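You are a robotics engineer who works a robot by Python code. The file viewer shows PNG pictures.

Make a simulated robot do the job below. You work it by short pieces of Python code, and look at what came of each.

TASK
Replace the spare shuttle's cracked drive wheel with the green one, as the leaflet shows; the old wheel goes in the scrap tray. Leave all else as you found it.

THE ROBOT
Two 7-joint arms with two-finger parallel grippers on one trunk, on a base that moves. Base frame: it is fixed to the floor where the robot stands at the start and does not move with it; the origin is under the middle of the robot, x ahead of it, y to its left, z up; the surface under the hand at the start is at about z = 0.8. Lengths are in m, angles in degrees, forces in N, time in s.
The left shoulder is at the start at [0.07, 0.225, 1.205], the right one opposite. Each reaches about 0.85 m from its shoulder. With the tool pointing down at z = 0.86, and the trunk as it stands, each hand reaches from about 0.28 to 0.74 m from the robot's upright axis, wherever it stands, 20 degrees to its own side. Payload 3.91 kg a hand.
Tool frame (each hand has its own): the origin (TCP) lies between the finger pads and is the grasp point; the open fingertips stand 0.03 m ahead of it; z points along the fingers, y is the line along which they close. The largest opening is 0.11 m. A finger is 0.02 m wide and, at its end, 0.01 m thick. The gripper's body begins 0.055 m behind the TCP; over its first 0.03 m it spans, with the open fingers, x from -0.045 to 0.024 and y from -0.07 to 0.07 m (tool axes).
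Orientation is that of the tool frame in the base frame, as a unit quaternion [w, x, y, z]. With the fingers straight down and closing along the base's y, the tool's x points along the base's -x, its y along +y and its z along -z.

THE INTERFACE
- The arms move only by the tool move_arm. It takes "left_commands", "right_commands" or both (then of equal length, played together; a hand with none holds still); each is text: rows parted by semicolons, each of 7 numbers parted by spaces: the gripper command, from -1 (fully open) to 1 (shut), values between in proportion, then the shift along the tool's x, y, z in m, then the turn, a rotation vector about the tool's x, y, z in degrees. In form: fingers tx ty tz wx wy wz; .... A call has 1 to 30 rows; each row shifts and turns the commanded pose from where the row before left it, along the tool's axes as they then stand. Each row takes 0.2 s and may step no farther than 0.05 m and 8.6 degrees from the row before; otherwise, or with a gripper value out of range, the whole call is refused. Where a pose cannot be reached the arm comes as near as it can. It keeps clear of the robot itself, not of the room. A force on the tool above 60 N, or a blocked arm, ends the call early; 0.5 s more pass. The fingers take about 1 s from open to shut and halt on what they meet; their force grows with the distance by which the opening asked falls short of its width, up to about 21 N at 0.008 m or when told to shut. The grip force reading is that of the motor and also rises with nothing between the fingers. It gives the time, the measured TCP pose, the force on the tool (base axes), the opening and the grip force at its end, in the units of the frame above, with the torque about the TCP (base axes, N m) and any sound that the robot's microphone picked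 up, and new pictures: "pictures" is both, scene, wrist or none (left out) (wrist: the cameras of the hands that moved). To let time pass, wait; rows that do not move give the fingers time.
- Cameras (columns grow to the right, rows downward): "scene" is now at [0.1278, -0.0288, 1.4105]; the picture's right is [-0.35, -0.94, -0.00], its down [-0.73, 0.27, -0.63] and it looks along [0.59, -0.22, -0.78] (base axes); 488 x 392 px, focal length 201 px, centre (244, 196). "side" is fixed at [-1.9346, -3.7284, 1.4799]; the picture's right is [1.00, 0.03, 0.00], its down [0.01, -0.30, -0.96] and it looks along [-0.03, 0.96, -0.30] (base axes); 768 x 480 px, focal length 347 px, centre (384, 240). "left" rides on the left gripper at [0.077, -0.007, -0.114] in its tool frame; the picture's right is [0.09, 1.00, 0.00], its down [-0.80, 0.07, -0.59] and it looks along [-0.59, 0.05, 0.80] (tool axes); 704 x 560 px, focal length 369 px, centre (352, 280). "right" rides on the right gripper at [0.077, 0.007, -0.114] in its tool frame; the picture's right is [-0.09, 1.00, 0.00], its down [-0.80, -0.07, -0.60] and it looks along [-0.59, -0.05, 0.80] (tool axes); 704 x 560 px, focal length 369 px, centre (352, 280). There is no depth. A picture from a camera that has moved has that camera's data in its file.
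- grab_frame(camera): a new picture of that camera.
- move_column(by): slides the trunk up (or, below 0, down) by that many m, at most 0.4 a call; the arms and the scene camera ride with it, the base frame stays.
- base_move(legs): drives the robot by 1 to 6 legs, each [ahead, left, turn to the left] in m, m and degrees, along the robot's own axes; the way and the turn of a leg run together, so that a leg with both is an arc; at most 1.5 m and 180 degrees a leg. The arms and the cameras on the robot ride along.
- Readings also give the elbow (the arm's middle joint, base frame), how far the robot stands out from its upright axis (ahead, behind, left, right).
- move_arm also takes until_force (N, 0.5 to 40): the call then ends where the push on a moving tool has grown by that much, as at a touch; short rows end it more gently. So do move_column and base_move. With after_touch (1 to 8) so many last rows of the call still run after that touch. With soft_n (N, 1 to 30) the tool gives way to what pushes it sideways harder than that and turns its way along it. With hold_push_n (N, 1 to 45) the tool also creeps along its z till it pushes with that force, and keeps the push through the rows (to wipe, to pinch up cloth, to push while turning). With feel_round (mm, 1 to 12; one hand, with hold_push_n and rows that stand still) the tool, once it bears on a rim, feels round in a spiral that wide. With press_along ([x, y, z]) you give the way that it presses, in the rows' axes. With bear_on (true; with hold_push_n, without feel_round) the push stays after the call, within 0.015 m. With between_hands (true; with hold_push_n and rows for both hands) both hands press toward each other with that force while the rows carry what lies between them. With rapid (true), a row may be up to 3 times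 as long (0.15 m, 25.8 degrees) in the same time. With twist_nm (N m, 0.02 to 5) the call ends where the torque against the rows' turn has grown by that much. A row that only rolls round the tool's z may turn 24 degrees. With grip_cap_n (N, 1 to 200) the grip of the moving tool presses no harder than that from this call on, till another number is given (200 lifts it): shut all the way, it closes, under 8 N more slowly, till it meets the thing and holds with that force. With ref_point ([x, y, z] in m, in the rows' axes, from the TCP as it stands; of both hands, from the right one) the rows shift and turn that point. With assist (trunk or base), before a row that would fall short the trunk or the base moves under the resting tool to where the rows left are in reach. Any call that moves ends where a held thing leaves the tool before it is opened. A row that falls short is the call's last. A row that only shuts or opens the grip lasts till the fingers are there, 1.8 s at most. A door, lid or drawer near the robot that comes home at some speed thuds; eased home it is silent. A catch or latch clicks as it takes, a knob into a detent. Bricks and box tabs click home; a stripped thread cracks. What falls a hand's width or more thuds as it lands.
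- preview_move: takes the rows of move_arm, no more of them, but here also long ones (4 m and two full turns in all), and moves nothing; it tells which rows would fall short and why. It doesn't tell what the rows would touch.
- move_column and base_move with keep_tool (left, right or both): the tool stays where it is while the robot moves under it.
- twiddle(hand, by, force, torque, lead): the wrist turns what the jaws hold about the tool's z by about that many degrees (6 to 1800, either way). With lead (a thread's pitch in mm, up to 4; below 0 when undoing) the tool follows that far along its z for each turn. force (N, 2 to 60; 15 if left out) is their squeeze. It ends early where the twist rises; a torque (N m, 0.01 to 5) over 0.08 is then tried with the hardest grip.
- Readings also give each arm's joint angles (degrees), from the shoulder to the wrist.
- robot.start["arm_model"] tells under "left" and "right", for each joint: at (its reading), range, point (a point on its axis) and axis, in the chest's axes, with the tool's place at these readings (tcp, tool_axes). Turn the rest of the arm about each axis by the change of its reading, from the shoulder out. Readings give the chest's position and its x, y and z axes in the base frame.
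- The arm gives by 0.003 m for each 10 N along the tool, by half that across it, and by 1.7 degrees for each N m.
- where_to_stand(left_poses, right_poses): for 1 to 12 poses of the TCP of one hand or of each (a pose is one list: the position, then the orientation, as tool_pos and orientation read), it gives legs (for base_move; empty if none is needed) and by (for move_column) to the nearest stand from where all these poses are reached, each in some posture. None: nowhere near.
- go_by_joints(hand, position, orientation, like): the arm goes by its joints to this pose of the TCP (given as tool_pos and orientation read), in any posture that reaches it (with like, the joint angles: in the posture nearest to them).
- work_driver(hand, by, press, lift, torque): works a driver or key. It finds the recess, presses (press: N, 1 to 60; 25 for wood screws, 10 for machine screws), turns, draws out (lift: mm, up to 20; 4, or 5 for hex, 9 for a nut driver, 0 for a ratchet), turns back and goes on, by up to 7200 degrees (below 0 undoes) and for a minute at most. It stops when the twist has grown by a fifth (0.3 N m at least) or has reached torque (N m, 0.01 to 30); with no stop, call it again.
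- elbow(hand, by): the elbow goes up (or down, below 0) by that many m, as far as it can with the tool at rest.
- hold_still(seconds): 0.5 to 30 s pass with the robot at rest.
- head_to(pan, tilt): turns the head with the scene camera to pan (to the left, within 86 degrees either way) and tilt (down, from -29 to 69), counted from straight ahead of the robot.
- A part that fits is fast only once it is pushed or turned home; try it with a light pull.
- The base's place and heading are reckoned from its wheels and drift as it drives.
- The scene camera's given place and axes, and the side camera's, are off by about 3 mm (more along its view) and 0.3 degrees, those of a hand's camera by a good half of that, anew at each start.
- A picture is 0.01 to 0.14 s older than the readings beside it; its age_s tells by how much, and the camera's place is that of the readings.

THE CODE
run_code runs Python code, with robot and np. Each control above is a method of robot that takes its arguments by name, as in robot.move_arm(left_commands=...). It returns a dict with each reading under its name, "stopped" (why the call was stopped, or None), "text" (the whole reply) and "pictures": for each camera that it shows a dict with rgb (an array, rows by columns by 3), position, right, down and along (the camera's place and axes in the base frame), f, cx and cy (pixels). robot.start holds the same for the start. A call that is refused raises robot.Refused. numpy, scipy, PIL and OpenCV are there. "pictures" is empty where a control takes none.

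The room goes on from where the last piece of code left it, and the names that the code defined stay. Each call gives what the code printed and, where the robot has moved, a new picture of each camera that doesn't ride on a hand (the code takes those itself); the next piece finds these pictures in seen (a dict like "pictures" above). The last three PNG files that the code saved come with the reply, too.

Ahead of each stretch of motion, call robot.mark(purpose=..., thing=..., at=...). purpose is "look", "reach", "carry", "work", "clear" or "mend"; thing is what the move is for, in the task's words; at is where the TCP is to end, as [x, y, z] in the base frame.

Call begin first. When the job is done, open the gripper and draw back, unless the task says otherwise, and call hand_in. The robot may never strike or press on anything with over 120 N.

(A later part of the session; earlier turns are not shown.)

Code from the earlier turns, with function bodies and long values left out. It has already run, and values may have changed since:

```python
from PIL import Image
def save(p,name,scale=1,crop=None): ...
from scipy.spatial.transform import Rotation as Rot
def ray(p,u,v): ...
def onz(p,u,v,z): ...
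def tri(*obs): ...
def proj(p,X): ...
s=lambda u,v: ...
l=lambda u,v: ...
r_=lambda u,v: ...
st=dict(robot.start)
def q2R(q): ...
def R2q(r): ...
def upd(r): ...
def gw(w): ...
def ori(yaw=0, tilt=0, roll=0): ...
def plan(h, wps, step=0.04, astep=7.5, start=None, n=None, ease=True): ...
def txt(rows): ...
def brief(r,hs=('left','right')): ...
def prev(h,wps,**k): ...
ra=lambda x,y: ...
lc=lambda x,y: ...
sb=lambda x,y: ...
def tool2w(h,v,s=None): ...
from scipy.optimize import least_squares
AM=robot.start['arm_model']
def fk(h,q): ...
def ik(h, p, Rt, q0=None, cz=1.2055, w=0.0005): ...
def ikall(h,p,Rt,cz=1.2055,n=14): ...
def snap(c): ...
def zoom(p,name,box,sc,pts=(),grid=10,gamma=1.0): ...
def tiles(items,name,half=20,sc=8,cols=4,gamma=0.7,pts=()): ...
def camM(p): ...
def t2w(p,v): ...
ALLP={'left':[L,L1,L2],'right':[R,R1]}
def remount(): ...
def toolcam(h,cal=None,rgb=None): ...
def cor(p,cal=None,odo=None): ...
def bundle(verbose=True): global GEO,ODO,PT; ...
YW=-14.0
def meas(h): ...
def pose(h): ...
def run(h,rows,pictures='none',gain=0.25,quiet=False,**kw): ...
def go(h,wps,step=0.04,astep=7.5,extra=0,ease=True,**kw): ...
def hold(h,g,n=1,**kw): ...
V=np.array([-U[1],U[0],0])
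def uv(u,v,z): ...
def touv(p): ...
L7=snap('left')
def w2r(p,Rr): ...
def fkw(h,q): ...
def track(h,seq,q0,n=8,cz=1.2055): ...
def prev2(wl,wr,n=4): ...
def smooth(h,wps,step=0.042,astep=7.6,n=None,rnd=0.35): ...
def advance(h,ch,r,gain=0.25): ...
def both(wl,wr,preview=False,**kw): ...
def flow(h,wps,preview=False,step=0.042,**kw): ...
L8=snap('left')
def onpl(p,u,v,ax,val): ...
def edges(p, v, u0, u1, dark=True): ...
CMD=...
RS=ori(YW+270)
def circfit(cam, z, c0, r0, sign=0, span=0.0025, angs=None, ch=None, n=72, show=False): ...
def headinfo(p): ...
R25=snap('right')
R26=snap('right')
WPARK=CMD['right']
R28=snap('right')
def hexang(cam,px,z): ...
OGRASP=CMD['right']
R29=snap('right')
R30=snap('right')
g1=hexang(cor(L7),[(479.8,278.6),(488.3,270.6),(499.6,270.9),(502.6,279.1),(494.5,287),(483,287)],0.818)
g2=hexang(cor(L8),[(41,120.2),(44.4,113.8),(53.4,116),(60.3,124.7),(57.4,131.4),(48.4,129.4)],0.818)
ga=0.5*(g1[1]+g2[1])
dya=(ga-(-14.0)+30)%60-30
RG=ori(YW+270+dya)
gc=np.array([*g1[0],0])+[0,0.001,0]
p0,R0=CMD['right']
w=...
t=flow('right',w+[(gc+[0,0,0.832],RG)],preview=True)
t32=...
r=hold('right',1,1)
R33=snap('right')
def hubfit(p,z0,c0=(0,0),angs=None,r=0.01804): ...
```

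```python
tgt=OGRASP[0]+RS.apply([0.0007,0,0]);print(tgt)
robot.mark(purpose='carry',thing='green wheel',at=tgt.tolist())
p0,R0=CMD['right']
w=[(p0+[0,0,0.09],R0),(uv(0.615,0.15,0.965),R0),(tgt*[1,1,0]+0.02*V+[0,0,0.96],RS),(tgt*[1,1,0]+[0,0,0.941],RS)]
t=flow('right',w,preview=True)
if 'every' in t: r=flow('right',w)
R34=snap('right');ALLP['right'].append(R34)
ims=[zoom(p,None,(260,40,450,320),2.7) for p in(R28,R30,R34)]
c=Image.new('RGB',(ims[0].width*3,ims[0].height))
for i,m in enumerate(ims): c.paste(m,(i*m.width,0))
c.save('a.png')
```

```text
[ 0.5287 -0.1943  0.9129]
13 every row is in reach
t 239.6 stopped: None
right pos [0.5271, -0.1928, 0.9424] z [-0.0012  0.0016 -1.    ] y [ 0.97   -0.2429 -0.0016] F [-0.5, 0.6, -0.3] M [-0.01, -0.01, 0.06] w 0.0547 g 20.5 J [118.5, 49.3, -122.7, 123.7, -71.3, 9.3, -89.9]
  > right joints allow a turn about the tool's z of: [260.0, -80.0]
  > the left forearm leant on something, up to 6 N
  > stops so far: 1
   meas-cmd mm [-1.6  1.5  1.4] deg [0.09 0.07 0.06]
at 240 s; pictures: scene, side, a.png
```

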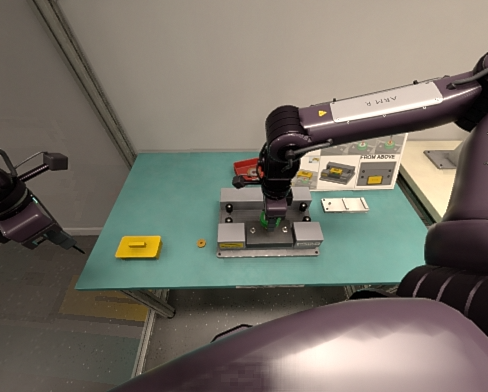

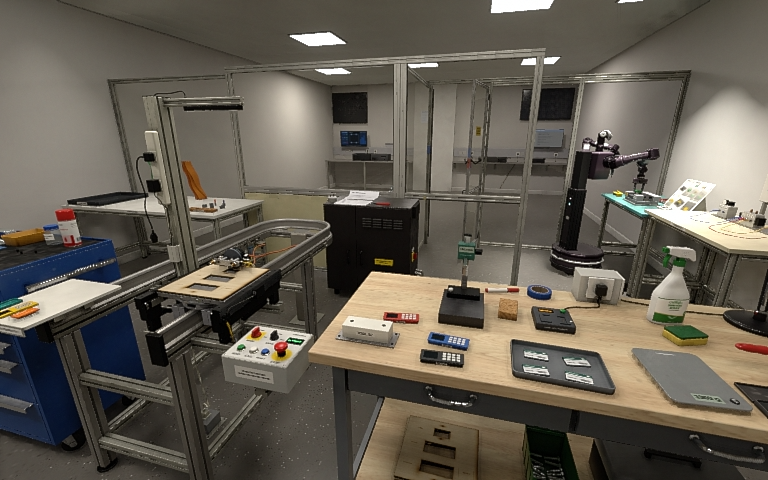

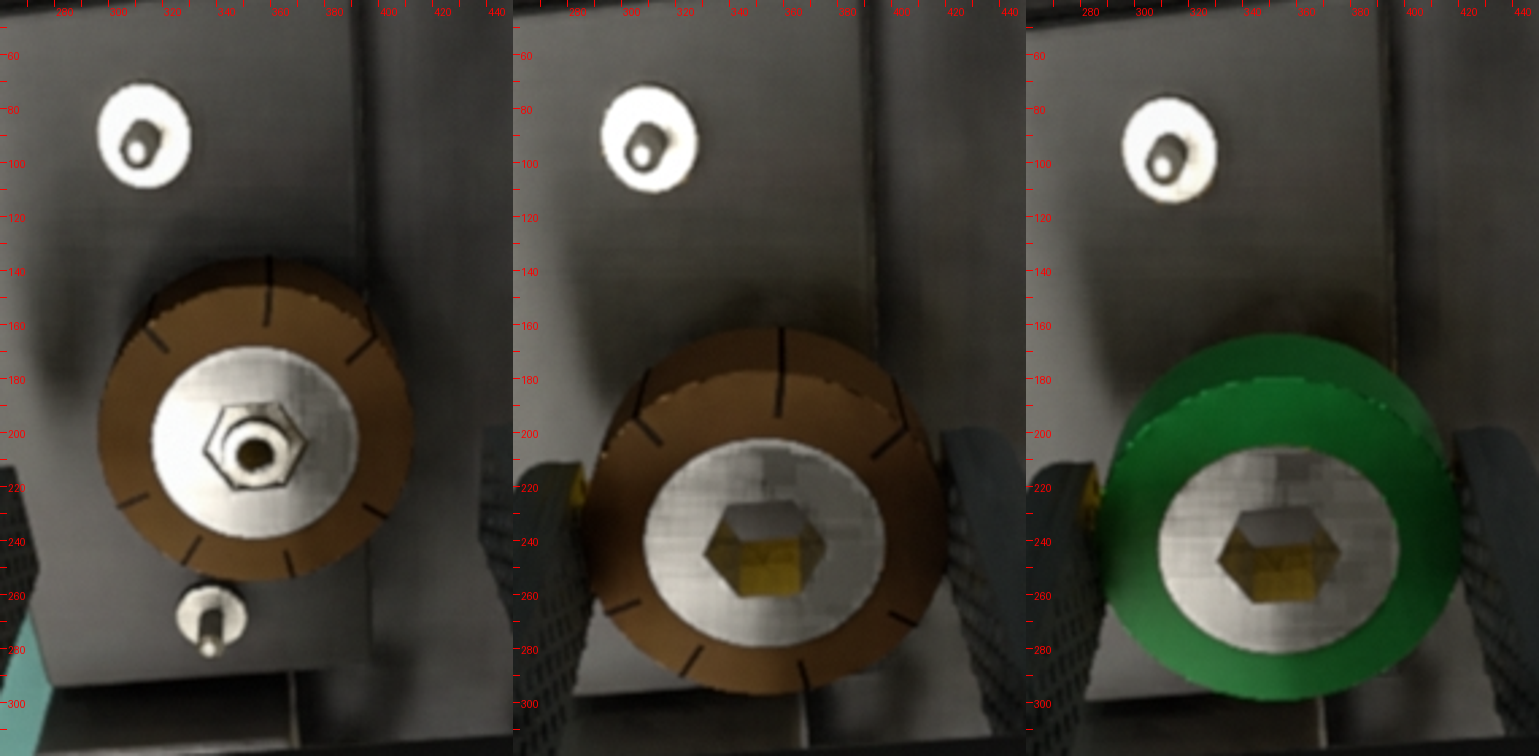

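```python
brief(r,('left',));print(st['left_elbow'],touv(np.array(st['left_elbow'])),st['stands out'],st['chest position'],st['chest axes'],st['robot x, y, heading'])
print([touv(a).round(3) for a in fkw('left',st['left_joint angles'])[2]])
for d in([0.05,-0.04,0.0],[0.03,-0.08,0.0],[0.06,-0.06,-0.02]):
    p=meas('left')[0]+uv(*d);q,e,mg,el=ik('left',*w2r(p,meas('left')[1]),st['left_joint angles']);print(d,q.round(0),touv(fkw('left',q)[2][3]),touv(p))
```

```text
t 239.6 stopped: None
left pos [0.5108, 0.2542, 1.0605] z [ 0.0081 -0.0152 -0.9999] y [-0.7984 -0.6021  0.0027] F [0.2, 0.0, 0.0] M [-0.01, -0.03, -0.02] w 0.0047 g 21.0 J [147.5, 47.9, -136.6, 119.1, -72.5, 30.9, -87.2]
  > right joints allow a turn about the tool's z of: [260.0, -80.0]
  > the left forearm leant on something, up to 6 N
  > stops so far: 1
[0.2676, 0.422, 1.3749] [0.1576 0.4742 1.3749] [0.492, 0.265, 0.517, 0.517] [0.119, -0.0283, 1.2037] [[0.9957, 0.093, -0.0037], [-0.093, 0.9957, -0.0001], [0.0037, 0.0004, 1.0]] [0.1127, -0.028, 5.5]
[array([0.131, 0.171, 1.204]), array([0.108, 0.237, 1.204]), array([0.117, 0.311, 1.254]), array([0.156, 0.48 , 1.374]), array([0.401, 0.344, 1.316]), array([0.427, 0.372, 1.252]), array([0.428, 0.372, 1.197])]
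[0.05, -0.04, 0.0] [ 138.   37. -128.  110.  -71.   32.  -83.] [0.2179 0.4557 1.3783] [0.4841 0.3302 1.0605]
[0.03, -0.08, 0.0] [ 138.   36. -125.  117.  -69.   32.  -74.] [0.2184 0.4511 1.3836] [0.4641 0.2902 1.0605]
[0.06, -0.06, -0.02] [ 133.   35. -126.  110.  -69.   29.  -79.] [0.239  0.4505 1.37  ] [0.4941 0.3102 1.0405]
at 240 s; pictures: none, as the robot has not moved
```

```python
def ik_el(h,p,Rw,q0,zel):
    m=AM[h];lo,hi=np.array(m['range']).T
    def f(q):
        x,Rr,pts=fkw(h,q);return np.concatenate([(x-p)*10,(Rr.inv()*Rw).as_rotvec()*2,[(pts[3][2]-zel)*3]])
    s_=least_squares(f,np.clip(q0,lo+.1,hi-.1),bounds=(lo,hi),x_scale=50);return s_.x,np.linalg.norm(s_.fun)
ql=np.array(st['left_joint angles']);x0,Q0,_=fkw('left',ql)
for d,dz in(([0,0,0],0.02),([0,0,0],0.04),([0,0,0],-0.15),([0.02,-0.05,0],0.02),([-0.02,-0.08,0],0.02),([0.0,-0.07,0.0],0.0)):
    q,e=ik_el('left',x0+uv(*d),Q0,ql,1.374+dz);print(d,dz,q.round(0),round(e,3),touv(fkw('left',q)[2][3]))
```

```text
[0, 0, 0] 0.02 [ 152.   44. -144.  120.  -66.   33.  -85.] 0.0 [0.1524 0.4654 1.394 ]
[0, 0, 0] 0.04 [ 155.   42. -147.  120.  -63.   35.  -84.] 0.026 [0.1517 0.4552 1.4058]
[0, 0, 0] -0.15 [ 131.   58. -116.  119.  -84.   23.  -90.] 0.293 [0.1561 0.5133 1.3121]
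[0.02, -0.05, 0] 0.02 [ 145.   39. -133.  119.  -66.   33.  -77.] 0.0 [0.1892 0.4551 1.394 ]
[-0.02, -0.08, 0] 0.02 [ 148.   42. -130.  129.  -66.   33.  -69.] 0.0 [0.1711 0.461  1.394 ]
[0.0, -0.07, 0.0] 0.0 [ 141.   43. -124.  124.  -72.   31.  -73.] 0.0 [0.1891 0.4711 1.374 ]
at 240 s; pictures: none, as the robot has not moved
```

```python
def collar(p,z,c0=(0.046,-0.015)):
    t=toolcam('right',rgb=p['rgb']);c=np.array(c0)
    c,rr,e=circfit(t,z,c,0.008,span=0.004,ch=(-1,-1,-1));return circfit(t,z,c,rr,span=0.001,ch=(-1,-1,-1))
h28=hubfit(R28,0.047);c28=collar(R28,h28[0][2]+0.021);print(h28,c28)
REL=h28[0]-c28[0];RC_=c28[1]
def shaft_by_pin(p,z0):
    z=z0
    for i in range(2):
        c,rr,e=collar(p,z);z=(z+0.114)*RC_/rr-0.114
    c0=collar(p,z0);c1=collar(p,z);return c0[0]+REL,c1[0]+REL
print('R29',shaft_by_pin(R29,0.0152+0.021),'R30',shaft_by_pin(R30,0.045+0.021))
z34=CMD['right'][0][2]-0.877
s34=shaft_by_pin(R34,z34);g34=hubfit(R34,0.0145);print('R34',s34,g34)
```

```text
(array([0.0009, 0.0007, 0.0473]), np.float64(0.018041356392669957), 5.254726566495185e-05) (array([ 0.0481, -0.0137,  0.0683]), np.float64(0.007611290259319036), 6.268815648355309e-05)
R29 (array([-0.0008, -0.0005,  0.0152]), array([-0.0004, -0.0002,  0.0133])) R30 (array([ 0.0009, -0.0003,  0.045 ]), array([0.0013, 0.0001, 0.0424]))
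R34 (array([-0.0006,  0.0009,  0.0434]), array([-0.0006,  0.0008,  0.0437])) (array([-0.0015,  0.    ,  0.0146]), np.float64(0.01803994833890334), 5.150019611867632e-05)
at 240 s; pictures: none, as the robot has not moved
```

```python
robot.mark(purpose='work',thing='green wheel',at=(CMD['right'][0]-[0,0,0.029]).tolist())
rows=[[1,0.0009,0.0009,0.004,0,0,0]]+[[1,0,0,0.003,0,0,0]]*10
r=run('right',rows,until_force=7)
R35=snap('right');print(hubfit(R35,0.0145),shaft_by_pin(R35,CMD['right'][0][2]-0.877))
tiles([(R29,353,235),(R35,353,235)],'a.png',half=80,sc=5,gamma=0.9)
```

```text
t 241.2 stopped: stopped in row 6 (right hand): the force on the tool changed by as much as was asked; the commanded pose now lies on the row's line, as far along as the tool got
right pos [0.5289, -0.1937, 0.9294] z [-0.0012  0.0016 -1.    ] y [ 0.97   -0.2429 -0.0016] F [0.7, 0.0, -0.3] M [-0.02, -0.01, -0.01] w 0.0547 g 20.6 J [116.6, 49.0, -123.4, 122.7, -70.2, 7.5, -90.5]
  > right joints allow a turn about the tool's z of: [260.0, -80.0]
  > stops so far: 1
  > stopped in row 6 (right hand): the force on the tool changed by as much as was asked; the commanded pose now lies on the row's line, as far along as the tool got
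   meas-cmd mm [-0.5 -0.4 22.1] deg [0.07 0.05 0.04]
(array([-0.0015,  0.0001,  0.0147]), np.float64(0.01804011580198226), 5.4913758331465515e-05) (array([-0.001 , -0.0016,  0.0314]), array([-0.0008, -0.0015,  0.0304]))
at 241 s; pictures: scene, side, a.png
```

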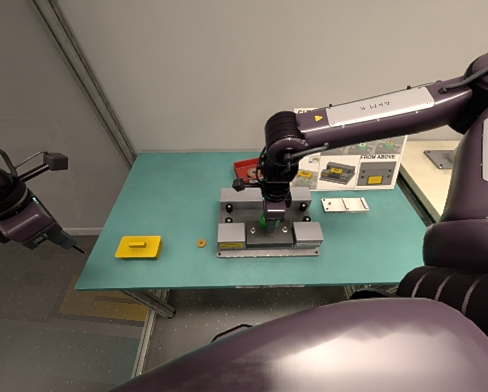

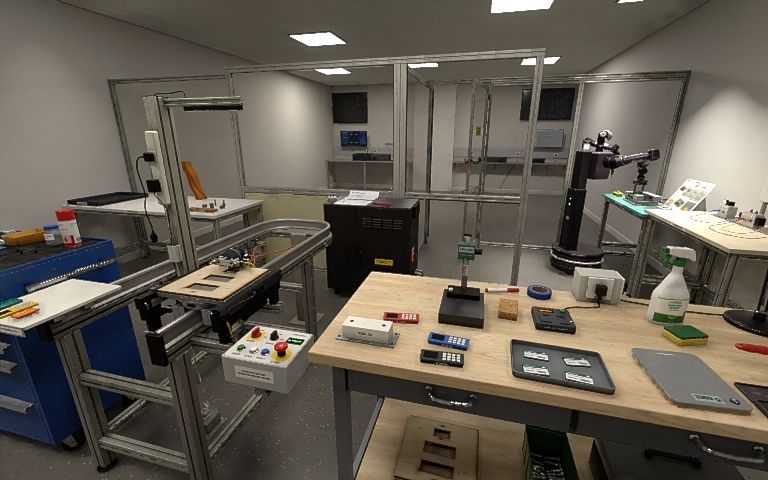

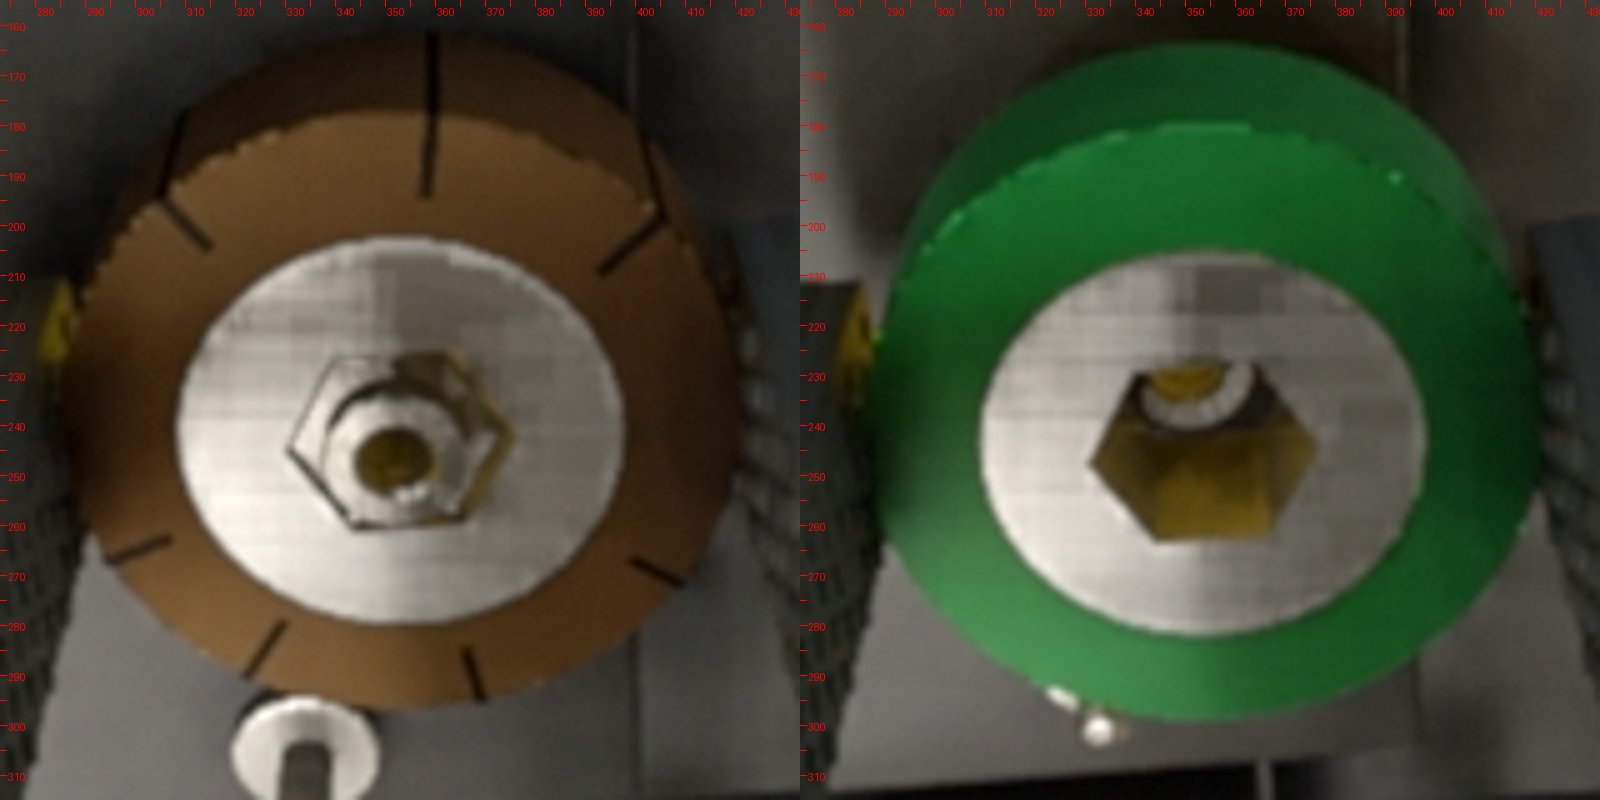

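```python
r=run('right',[[1,0.0005,-0.0014,0,0,0,0],[1,0,0,0,0,0,0]])
R36=snap('right');s36=shaft_by_pin(R36,0.031+0.021);print(s36)
r=run('right',[[1,0,0,0,0,0,0]]*4,hold_push_n=12,feel_round=2)
R37=snap('right');print(hubfit(R37,0.0145),shaft_by_pin(R37,CMD['right'][0][2]-0.877))
tiles([(R36,353,235),(R37,353,235)],'a.png',half=80,sc=5,gamma=0.9)
```

```text
t 242.0 stopped: None
right pos [0.5296, -0.1933, 0.9297] z [-0.0012  0.0016 -1.    ] y [ 0.97   -0.2429 -0.0016] F [0.3, 0.6, -0.6] M [0.04, 0.01, 0.0] w 0.0547 g 20.6 J [116.6, 48.9, -123.3, 122.9, -70.2, 7.5, -90.3]
  > right joints allow a turn about the tool's z of: [260.0, -80.0]
  > stops so far: 1
   meas-cmd mm [ 1.9 -0.4  0.3] deg [0. 0. 0.]
(array([-0.0014, -0.0003,  0.031 ]), array([-0.0013, -0.0003,  0.0308]))
t 246.0 stopped: stopped in row 4 (right hand): it sank and bears again, or is held from two sides; the commanded pose is now the measured one
right pos [0.5286, -0.1946, 0.9128] z [ 0.0032  0.0025 -1.    ] y [ 0.97   -0.2429  0.0025] F [1.1, 0.7, -0.5] M [-0.01, -0.04, -0.02] w 0.0547 g 21.4 J [114.0, 49.0, -123.9, 122.4, -68.6, 4.7, -90.8]
  > right joints allow a turn about the tool's z of: [260.0, -80.0]
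  > the right tool went since the first touch: [-0.0003, -0.0009, -0.0169]
  > stops so far: 1
  > stopped in row 4 (right hand): it sank and bears again, or is held from two sides; the commanded pose is now the measured one
   meas-cmd mm [  0.5  -1.6 -16.7] deg [-0.23  0.11 -0.  ]
(array([-0.0015,  0.    ,  0.0147]), np.float64(0.018040016892520057), 4.4787235599016983e-05) (array([-0.0013, -0.0005,  0.0148]), array([-0.0011, -0.0004,  0.0138]))
at 246 s; pictures: scene, side, a.png
```

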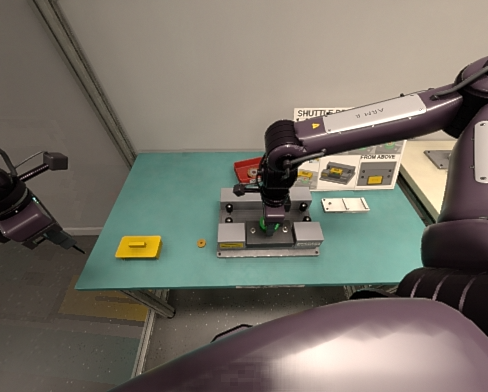

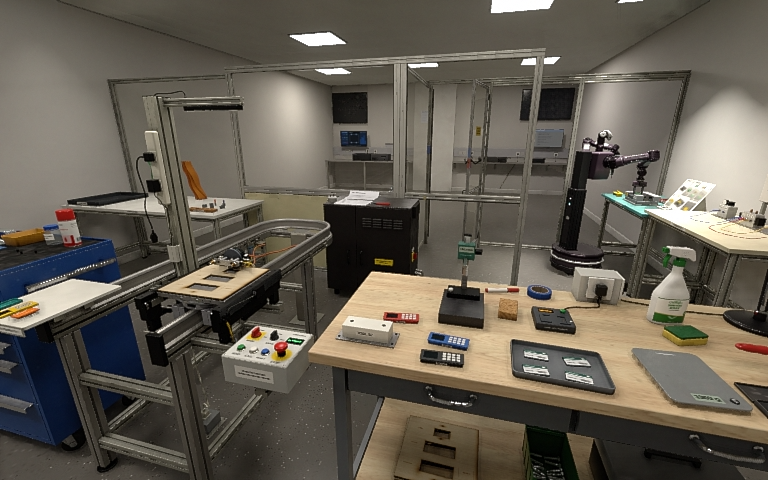

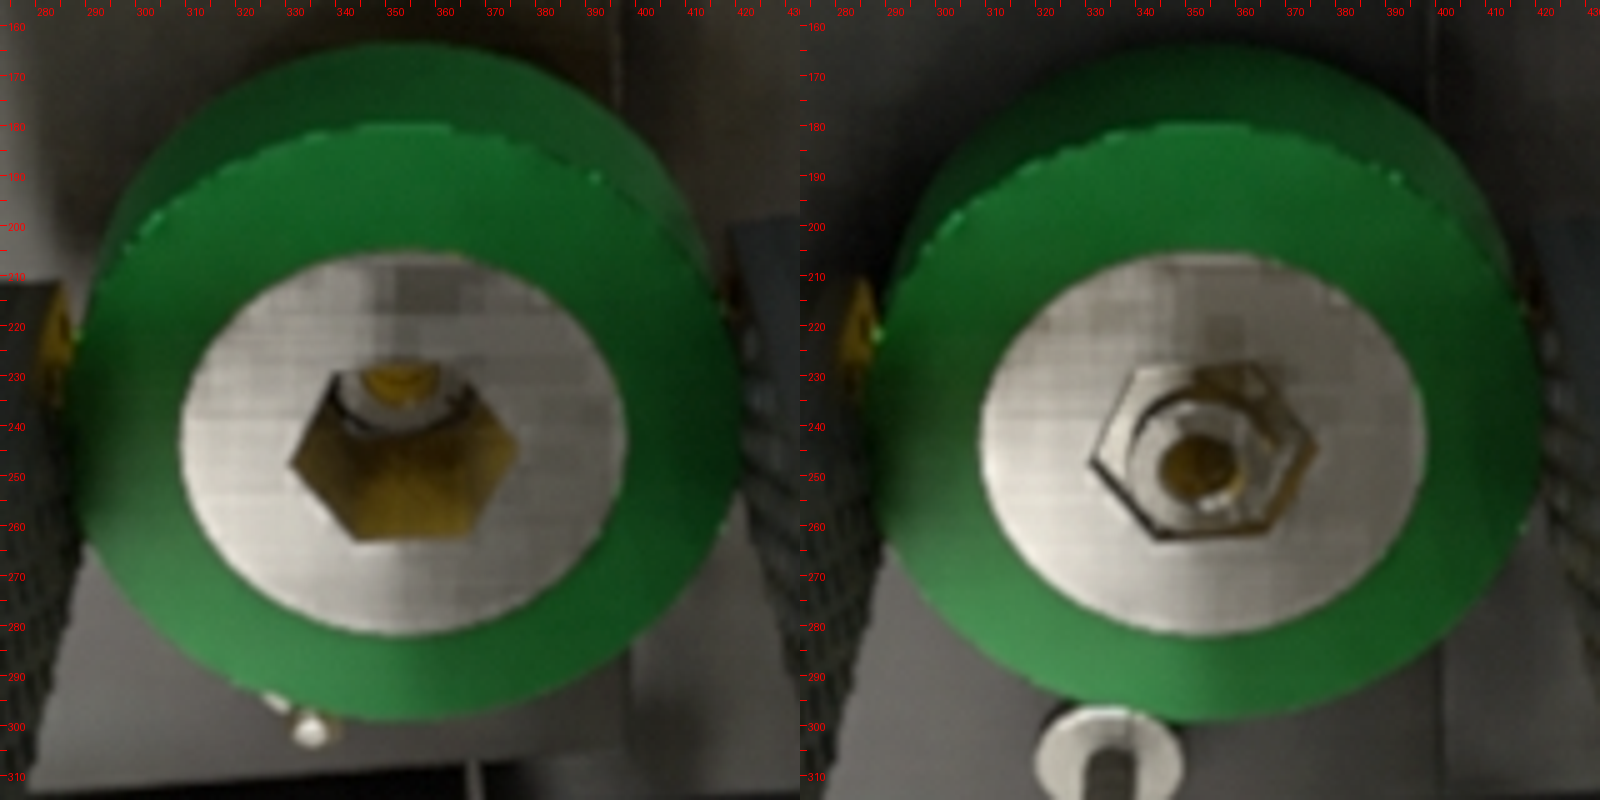

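```python
robot.mark(purpose='clear',thing='green wheel',at=(CMD['right'][0]+[0,0,0.045]).tolist())
r=run('right',[[gw(0.068),0,0,0,0,0,0],[gw(0.068),0,0,-0.01,0,0,0],[gw(0.068),0,0,-0.022,0,0,0],[gw(0.066),0,0,-0.013,0,0,0]])
R38=snap('right');h38=hubfit(R38,0.06);print('hub',h38,'by pin',shaft_by_pin(R38,h38[0][2]+0.021))
robot.mark(purpose='mend',thing='left elbow near the fence',at=(CMD['right'][0]+[0.004,-0.045,0]).tolist())
b0=np.array(st['robot x, y, heading'])
r=upd(robot.base_move(legs=[[0.0,-0.045,0]]));brief(r);print(st['robot x, y, heading'],touv(np.array(st['left_elbow'])))
def ride(b0):
    b1=np.array(st['robot x, y, heading']);Zr=Rot.from_euler('z',b1[2]-b0[2],degrees=True)
    for h in CMD:
        p,Q=CMD[h];p=Zr.apply(p-[b0[0],b0[1],0])+[b1[0],b1[1],0];pm,Qm=meas(h);CMD[h]=(0.5*(p+pm),Rot.concatenate([Zr*Q,Qm]).mean())
ride(b0)
R39=snap('right');zoom(R39,'a.png',(250,0,450,250),4)
```

```text
t 248.0 stopped: None
right pos [0.5273, -0.1939, 0.9564] z [ 0.0032  0.0025 -1.    ] y [ 0.97   -0.2429  0.0025] F [0.8, 0.1, -0.3] M [0.0, -0.02, 0.03] w 0.0658 g 0.1 J [119.2, 50.5, -120.3, 124.2, -73.8, 10.7, -90.2]
  > right joints allow a turn about the tool's z of: [260.0, -80.0]
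  > stops so far: 1
   meas-cmd mm [-1.2  0.8 -1.4] deg [0. 0. 0.]
hub (array([-0.0003, -0.0001,  0.0593]), np.float64(0.01803804815370276), 5.380783271955597e-05) by pin (array([-0.    , -0.0001,  0.0593]), array([ 0.0001, -0.    ,  0.0587]))
t 249.4 stopped: None
left pos [0.5153, 0.206, 1.0609] z [ 0.0072 -0.0125 -0.9999] y [-0.7995 -0.6007  0.0018] F [-0.6, 0.0, 0.3] M [-0.01, -0.02, -0.04] w 0.0047 g 21.3 J [147.4, 47.8, -136.6, 119.2, -72.5, 30.8, -87.2]
right pos [0.532, -0.241, 0.9562] z [ 0.0019  0.004  -1.    ] y [ 0.97   -0.2429  0.0009] F [0.1, -0.6, 0.3] M [0.01, 0.01, -0.01] w 0.0658 g 0.1 J [119.2, 50.6, -120.3, 124.2, -73.8, 10.7, -90.2]
  > stops so far: 1
[0.1186, -0.0737, 5.4] [0.1711 0.4356 1.376 ]
at 249 s; pictures: scene, side, a.png
```

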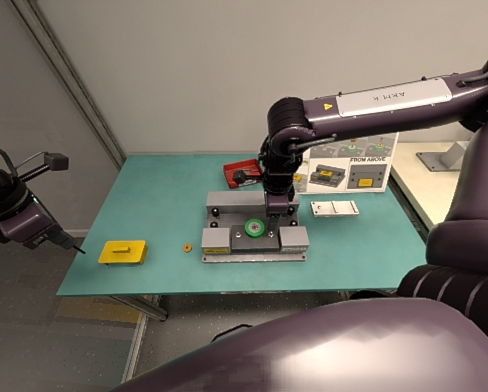

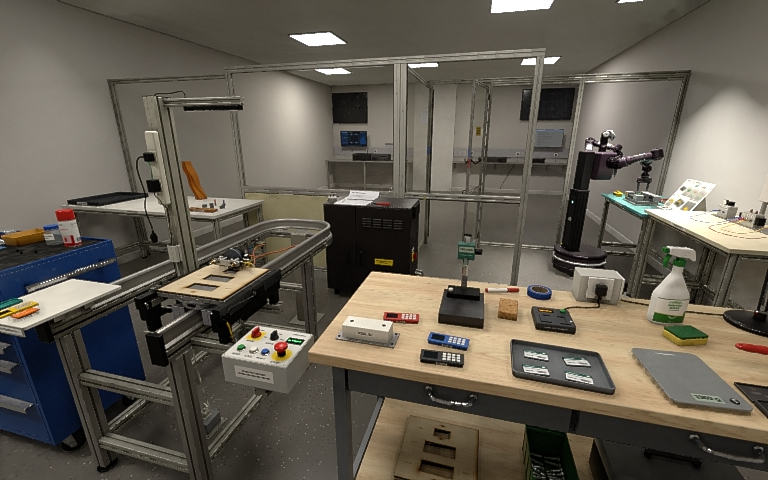

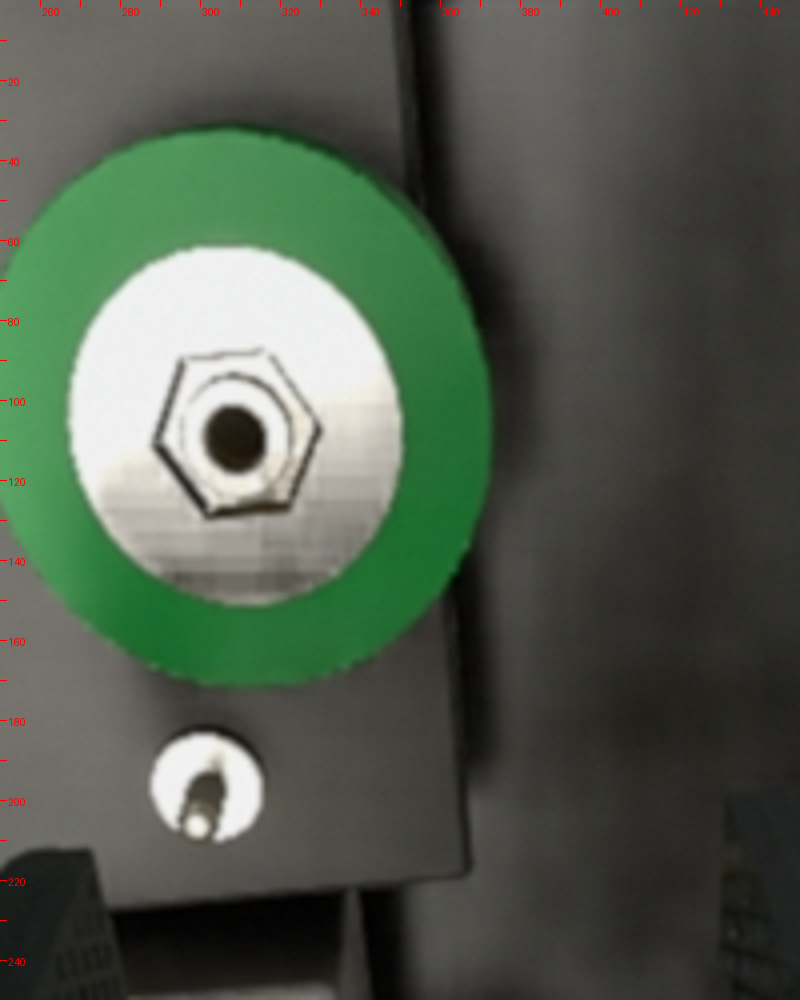

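```python
h39=hubfit(R39,0.059,(0.041,-0.015));AXw=CMD['right'][0]+CMD['right'][1].apply(h39[0]);print('shaft now',AXw)
wp=WPARK[0]*[1,1,0]
robot.mark(purpose='reach',thing='washer',at=(wp+[0,0,0.8315]).tolist())
w=[(uv(0.542,0.125,0.948),RS,gw(0.044)),(wp+[0,0,0.905],RS),(wp+[0,0,0.855],RS,gw(0.044))]
t=flow('right',w+[(wp+[0,0,0.83],RS)],preview=True)
if 'every' in t:
    r=flow('right',w)
    R40=snap('right');t40=toolcam('right',rgb=R40['rgb']);z=CMD['right'][0][2]-0.8075
    print(z,circfit(t40,z,[0,0],0.0139,span=0.004,angs=np.arange(70,290,5)),circfit(t40,z,[0,0],0.0038,span=0.003,ch=(1,1,0)))
    zoom(R40,'a.png',(280,130,430,280),6,gamma=0.9)
```

```text
shaft now [ 0.5283 -0.1957  0.898 ]
11 every row is in reach
t 252.5 stopped: None
right pos [0.5607, 0.0194, 0.8552] z [ 0.0028 -0.0003 -1.    ] y [ 0.9697 -0.2441  0.0028] F [0.4, 0.4, -0.2] M [0.0, -0.01, 0.02] w 0.0441 g 0.0 J [98.3, -0.7, -116.2, 84.3, -64.6, 10.5, -75.0]
  > right joints allow a turn about the tool's z of: [250.0, -120.0]
  > stops so far: 1
   meas-cmd mm [0.5 3.3 0.2] deg [-0.16  0.02  0.13]
0.04755000000000009 (array([-0.0027,  0.0014,  0.0476]), np.float64(0.013778215153192122), 3.285106004540482e-05) (array([-0.0027,  0.0014,  0.0476]), np.float64(0.003760025679618769), 4.060288838639639e-05)
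at 252 s; pictures: scene, side, a.png
```

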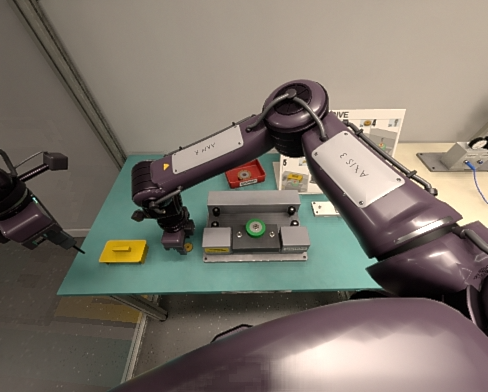

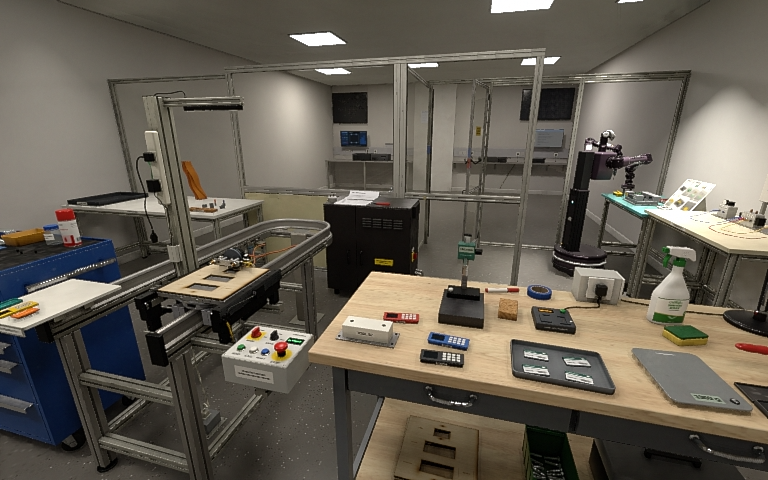

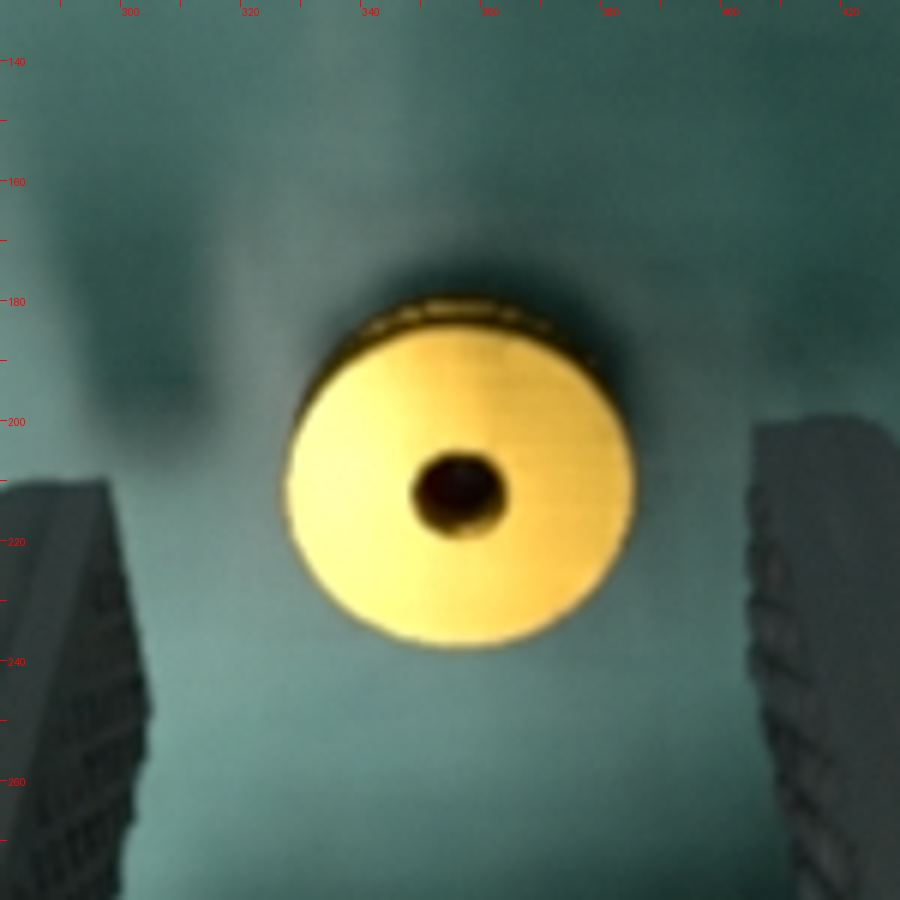

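```python
r=run('right',[[gw(0.042),-0.0027,0.0014,0.010,0,0,0],[gw(0.038),0,0,0.009,0,0,0],[gw(0.038),0,0,0.0045,0,0,0]],until_force=4)
r=hold('right',1,1)
R41=snap('right')
def washfit(p,z=0.0235):
    t=toolcam('right',rgb=p['rgb']);return circfit(t,z,[0,0],0.0038,span=0.0025,ch=(1,1,0),angs=np.arange(-110,110,5)),circfit(t,z,[0,0],0.0139,span=0.002,angs=np.r_[np.arange(110,250,5),np.arange(-60,60,5)])
print('now',washfit(R41),'before',washfit(R25))
if 0.025<st['right_gripper_width']<0.03:
    robot.mark(purpose='carry',thing='washer',at=[AXw[0],AXw[1],0.9295])
    p0,R0=CMD['right'];a=AXw*[1,1,0]
    r=flow('right',[(p0+[0,0,0.075],RS),(uv(0.545,0.115,0.95),RS),(a+0.02*V+[0,0,0.952],RS),(a+[0,0,0.941],RS)])
    R42=snap('right');print(washfit(R42),shaft_by_pin(R42,CMD['right'][0][2]-0.877),hubfit(R42,0.043,angs=np.arange(-75,75,3)))
    tiles([(R26,353,215),(R42,353,215)],'a.png',half=65,sc=6)
```

```text
t 253.9 stopped: None
right pos [0.56, 0.0156, 0.8332] z [-0.0019 -0.004  -1.    ] y [ 0.97   -0.2429 -0.0009] F [-0.1, 0.0, -0.2] M [0.0, 0.0, 0.02] w 0.0377 g 0.1 J [95.8, -1.2, -118.0, 82.8, -62.8, 8.9, -75.8]
  > right joints allow a turn about the tool's z of: [260.0, -120.0]
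  > stops so far: 1
   meas-cmd mm [-1.   1.6  1.6] deg [ 0.09 -0.26  0.03]
t 254.7 stopped: None
right pos [0.5597, 0.0159, 0.8334] z [-0.0007 -0.0056 -1.    ] y [ 0.97   -0.2429  0.0007] F [1.2, 0.3, 0.7] M [0.0, -0.01, -0.04] w 0.0273 g 20.8 J [95.8, -1.3, -118.0, 82.7, -62.9, 9.0, -75.8]
  > right joints allow a turn about the tool's z of: [260.0, -120.0]
  > stops so far: 1
   meas-cmd mm [-1.1  1.5  1.4] deg [-0.02 -0.26  0.02]
now ((array([0.0012, 0.    , 0.0235]), np.float64(0.0037659718956249873), 4.2794446065682517e-05), (array([0.0015, 0.0001, 0.0235]), np.float64(0.013771453456412213), 5.880373105585264e-05)) before ((array([-0.0003, -0.0001,  0.0235]), np.float64(0.0038047784001147356), 6.932399448454228e-05), (array([-0.0003,  0.    ,  0.0235]), np.float64(0.014007538414889973), 8.312489596048762e-05))
t 257.6 stopped: None
right pos [0.5271, -0.1968, 0.9416] z [ 0.0012 -0.0016 -1.    ] y [ 0.97   -0.2429  0.0016] F [0.0, -0.8, 0.1] M [0.01, -0.03, 0.01] w 0.0273 g 20.5 J [114.6, 42.5, -117.9, 122.6, -71.5, 9.2, -83.4]
  > right joints allow a turn about the tool's z of: [250.0, -90.0]
  > stops so far: 1
   meas-cmd mm [-1.2 -1.1  0.6] deg [-0.09 -0.07  0.06]
((array([ 0.0014, -0.0001,  0.0235]), np.float64(0.003875118017568958), 6.129244493867456e-05), (array([0.0014, 0.0002, 0.0235]), np.float64(0.013738198188311877), 0.00013009015437905752)) (array([ 0.0026, -0.0005,  0.0432]), array([ 0.0028, -0.0004,  0.0422])) (array([ 0.0027, -0.0003,  0.0414]), np.float64(0.018041067208716587), 6.449928504797912e-05)
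at 258 s; pictures: scene, side, a.png
```

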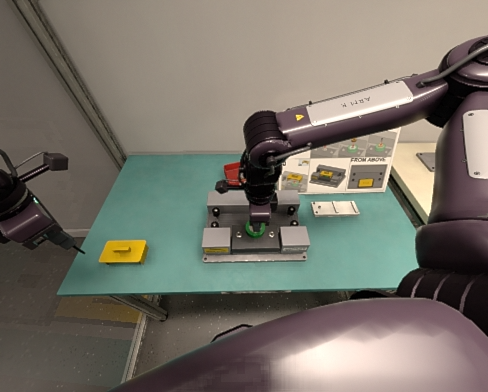

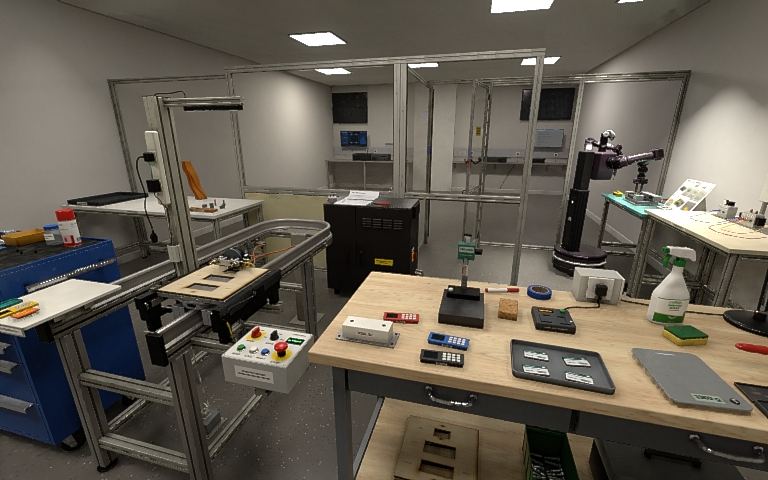

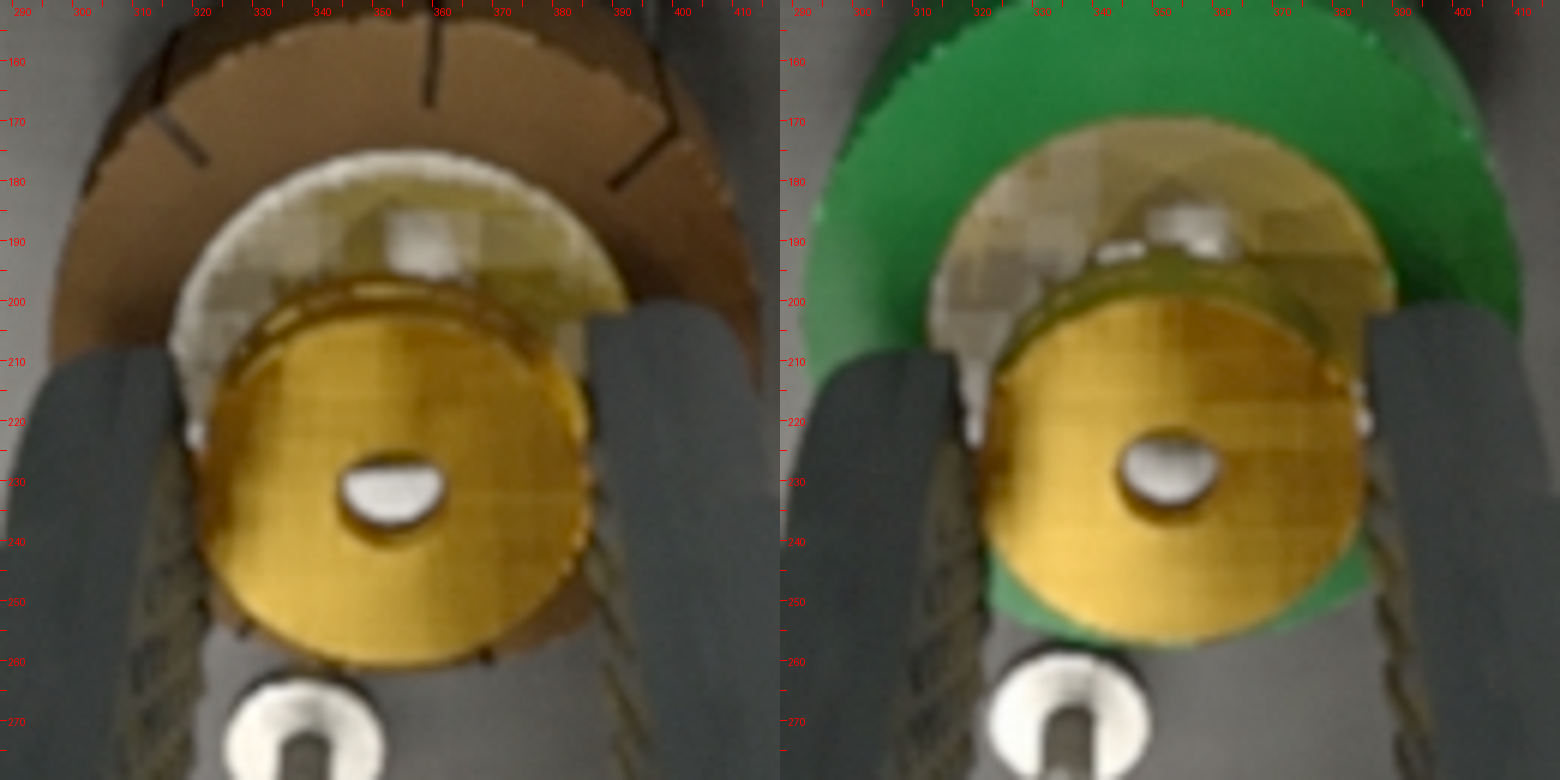

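```python
robot.mark(purpose='work',thing='washer',at=[AXw[0],AXw[1],0.931])
r=run('right',[[1,0.0021,-0.0005,0.002,0,0,0],[1,0,0,0.002,0,0,0]])
R43=snap('right');s43=shaft_by_pin(R43,CMD['right'][0][2]-0.877);w43=washfit(R43,0.0253);print(s43,w43)
d=(0.5*(s43[0]+s43[1])-w43[0][0])[:2];print(d)
rows=[[1,d[0],d[1],0,0,0,0]] if np.linalg.norm(d)>0.0005 else []
if rows: run('right',rows)
r=run('right',[[1,0,0,0,0,0,0]]*4,hold_push_n=8,feel_round=2)
R44=snap('right');print(shaft_by_pin(R44,CMD['right'][0][2]-0.877),washfit(R44,0.0253),hubfit(R44,0.033,angs=np.arange(-60,60,3)))
tiles([(R25,353,215),(R44,353,215)],'a.png',half=65,sc=6)
```

```text
t 258.5 stopped: None
right pos [0.5272, -0.1938, 0.9364] z [ 0.0012 -0.0016 -1.    ] y [ 0.9704 -0.2414  0.0016] F [0.6, -0.3, -0.1] M [0.01, -0.04, -0.04] w 0.0273 g 21.0 J [113.9, 41.9, -118.0, 122.2, -71.0, 8.5, -83.1]
  > right joints allow a turn about the tool's z of: [250.0, -90.0]
  > stops so far: 1
   meas-cmd mm [-0.8  0.  -0.7] deg [-0.07 -0.05 -0.05]
(array([0.    , 0.0001, 0.039 ]), array([0.0002, 0.0002, 0.0378])) ((array([ 0.0006, -0.0002,  0.0253]), np.float64(0.0036138278525304386), 6.657541796470444e-05), (array([0.0004, 0.0001, 0.0253]), np.float64(0.013897111766848293), 7.497221390400082e-05))
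[-0.0005  0.0004]
t 258.7 stopped: None
right pos [0.5274, -0.1938, 0.9364] z [ 0.0012 -0.0016 -1.    ] y [ 0.97   -0.2429  0.0016] F [0.1, -0.3, 0.6] M [0.02, -0.01, 0.0] w 0.0273 g 21.3 J [113.9, 41.9, -118.0, 122.2, -71.0, 8.5, -83.2]
  > right joints allow a turn about the tool's z of: [250.0, -90.0]
  > stops so far: 1
   meas-cmd mm [-0.7  0.6 -0.6] deg [-0.05 -0.04  0.06]
t 276.1 stopped: None
right pos [0.5278, -0.1955, 0.9297] z [-0.0004 -0.0028 -1.    ] y [ 0.9665 -0.2565  0.0004] F [-2.4, -3.0, 6.9] M [-0.09, -0.02, -0.01] w 0.0273 g 20.9 J [110.5, 42.1, -115.7, 121.3, -72.5, 6.6, -83.1]
  > right joints allow a turn about the tool's z of: [260.0, -90.0]
  > the right tool went since the first touch: [0.0003, 0.0006, -0.0018]
  > stops so far: 1
   meas-cmd mm [-0.1 -1.3 -7.1] deg [ 0.03 -0.12  0.85]
(array([-0.0006, -0.0007,  0.0317]), array([-0.0003, -0.0005,  0.0299])) ((array([-0.001 , -0.0002,  0.0253]), np.float64(0.0038898611404180835), 3.717059678521738e-05), (array([-0.001 ,  0.    ,  0.0253]), np.float64(0.014092561778306303), 9.884478980312465e-05)) (array([0.0001, 0.0002, 0.0294]), np.float64(0.018024289932512313), 8.407175409399018e-05)
at 276 s; pictures: scene, side, a.png
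```

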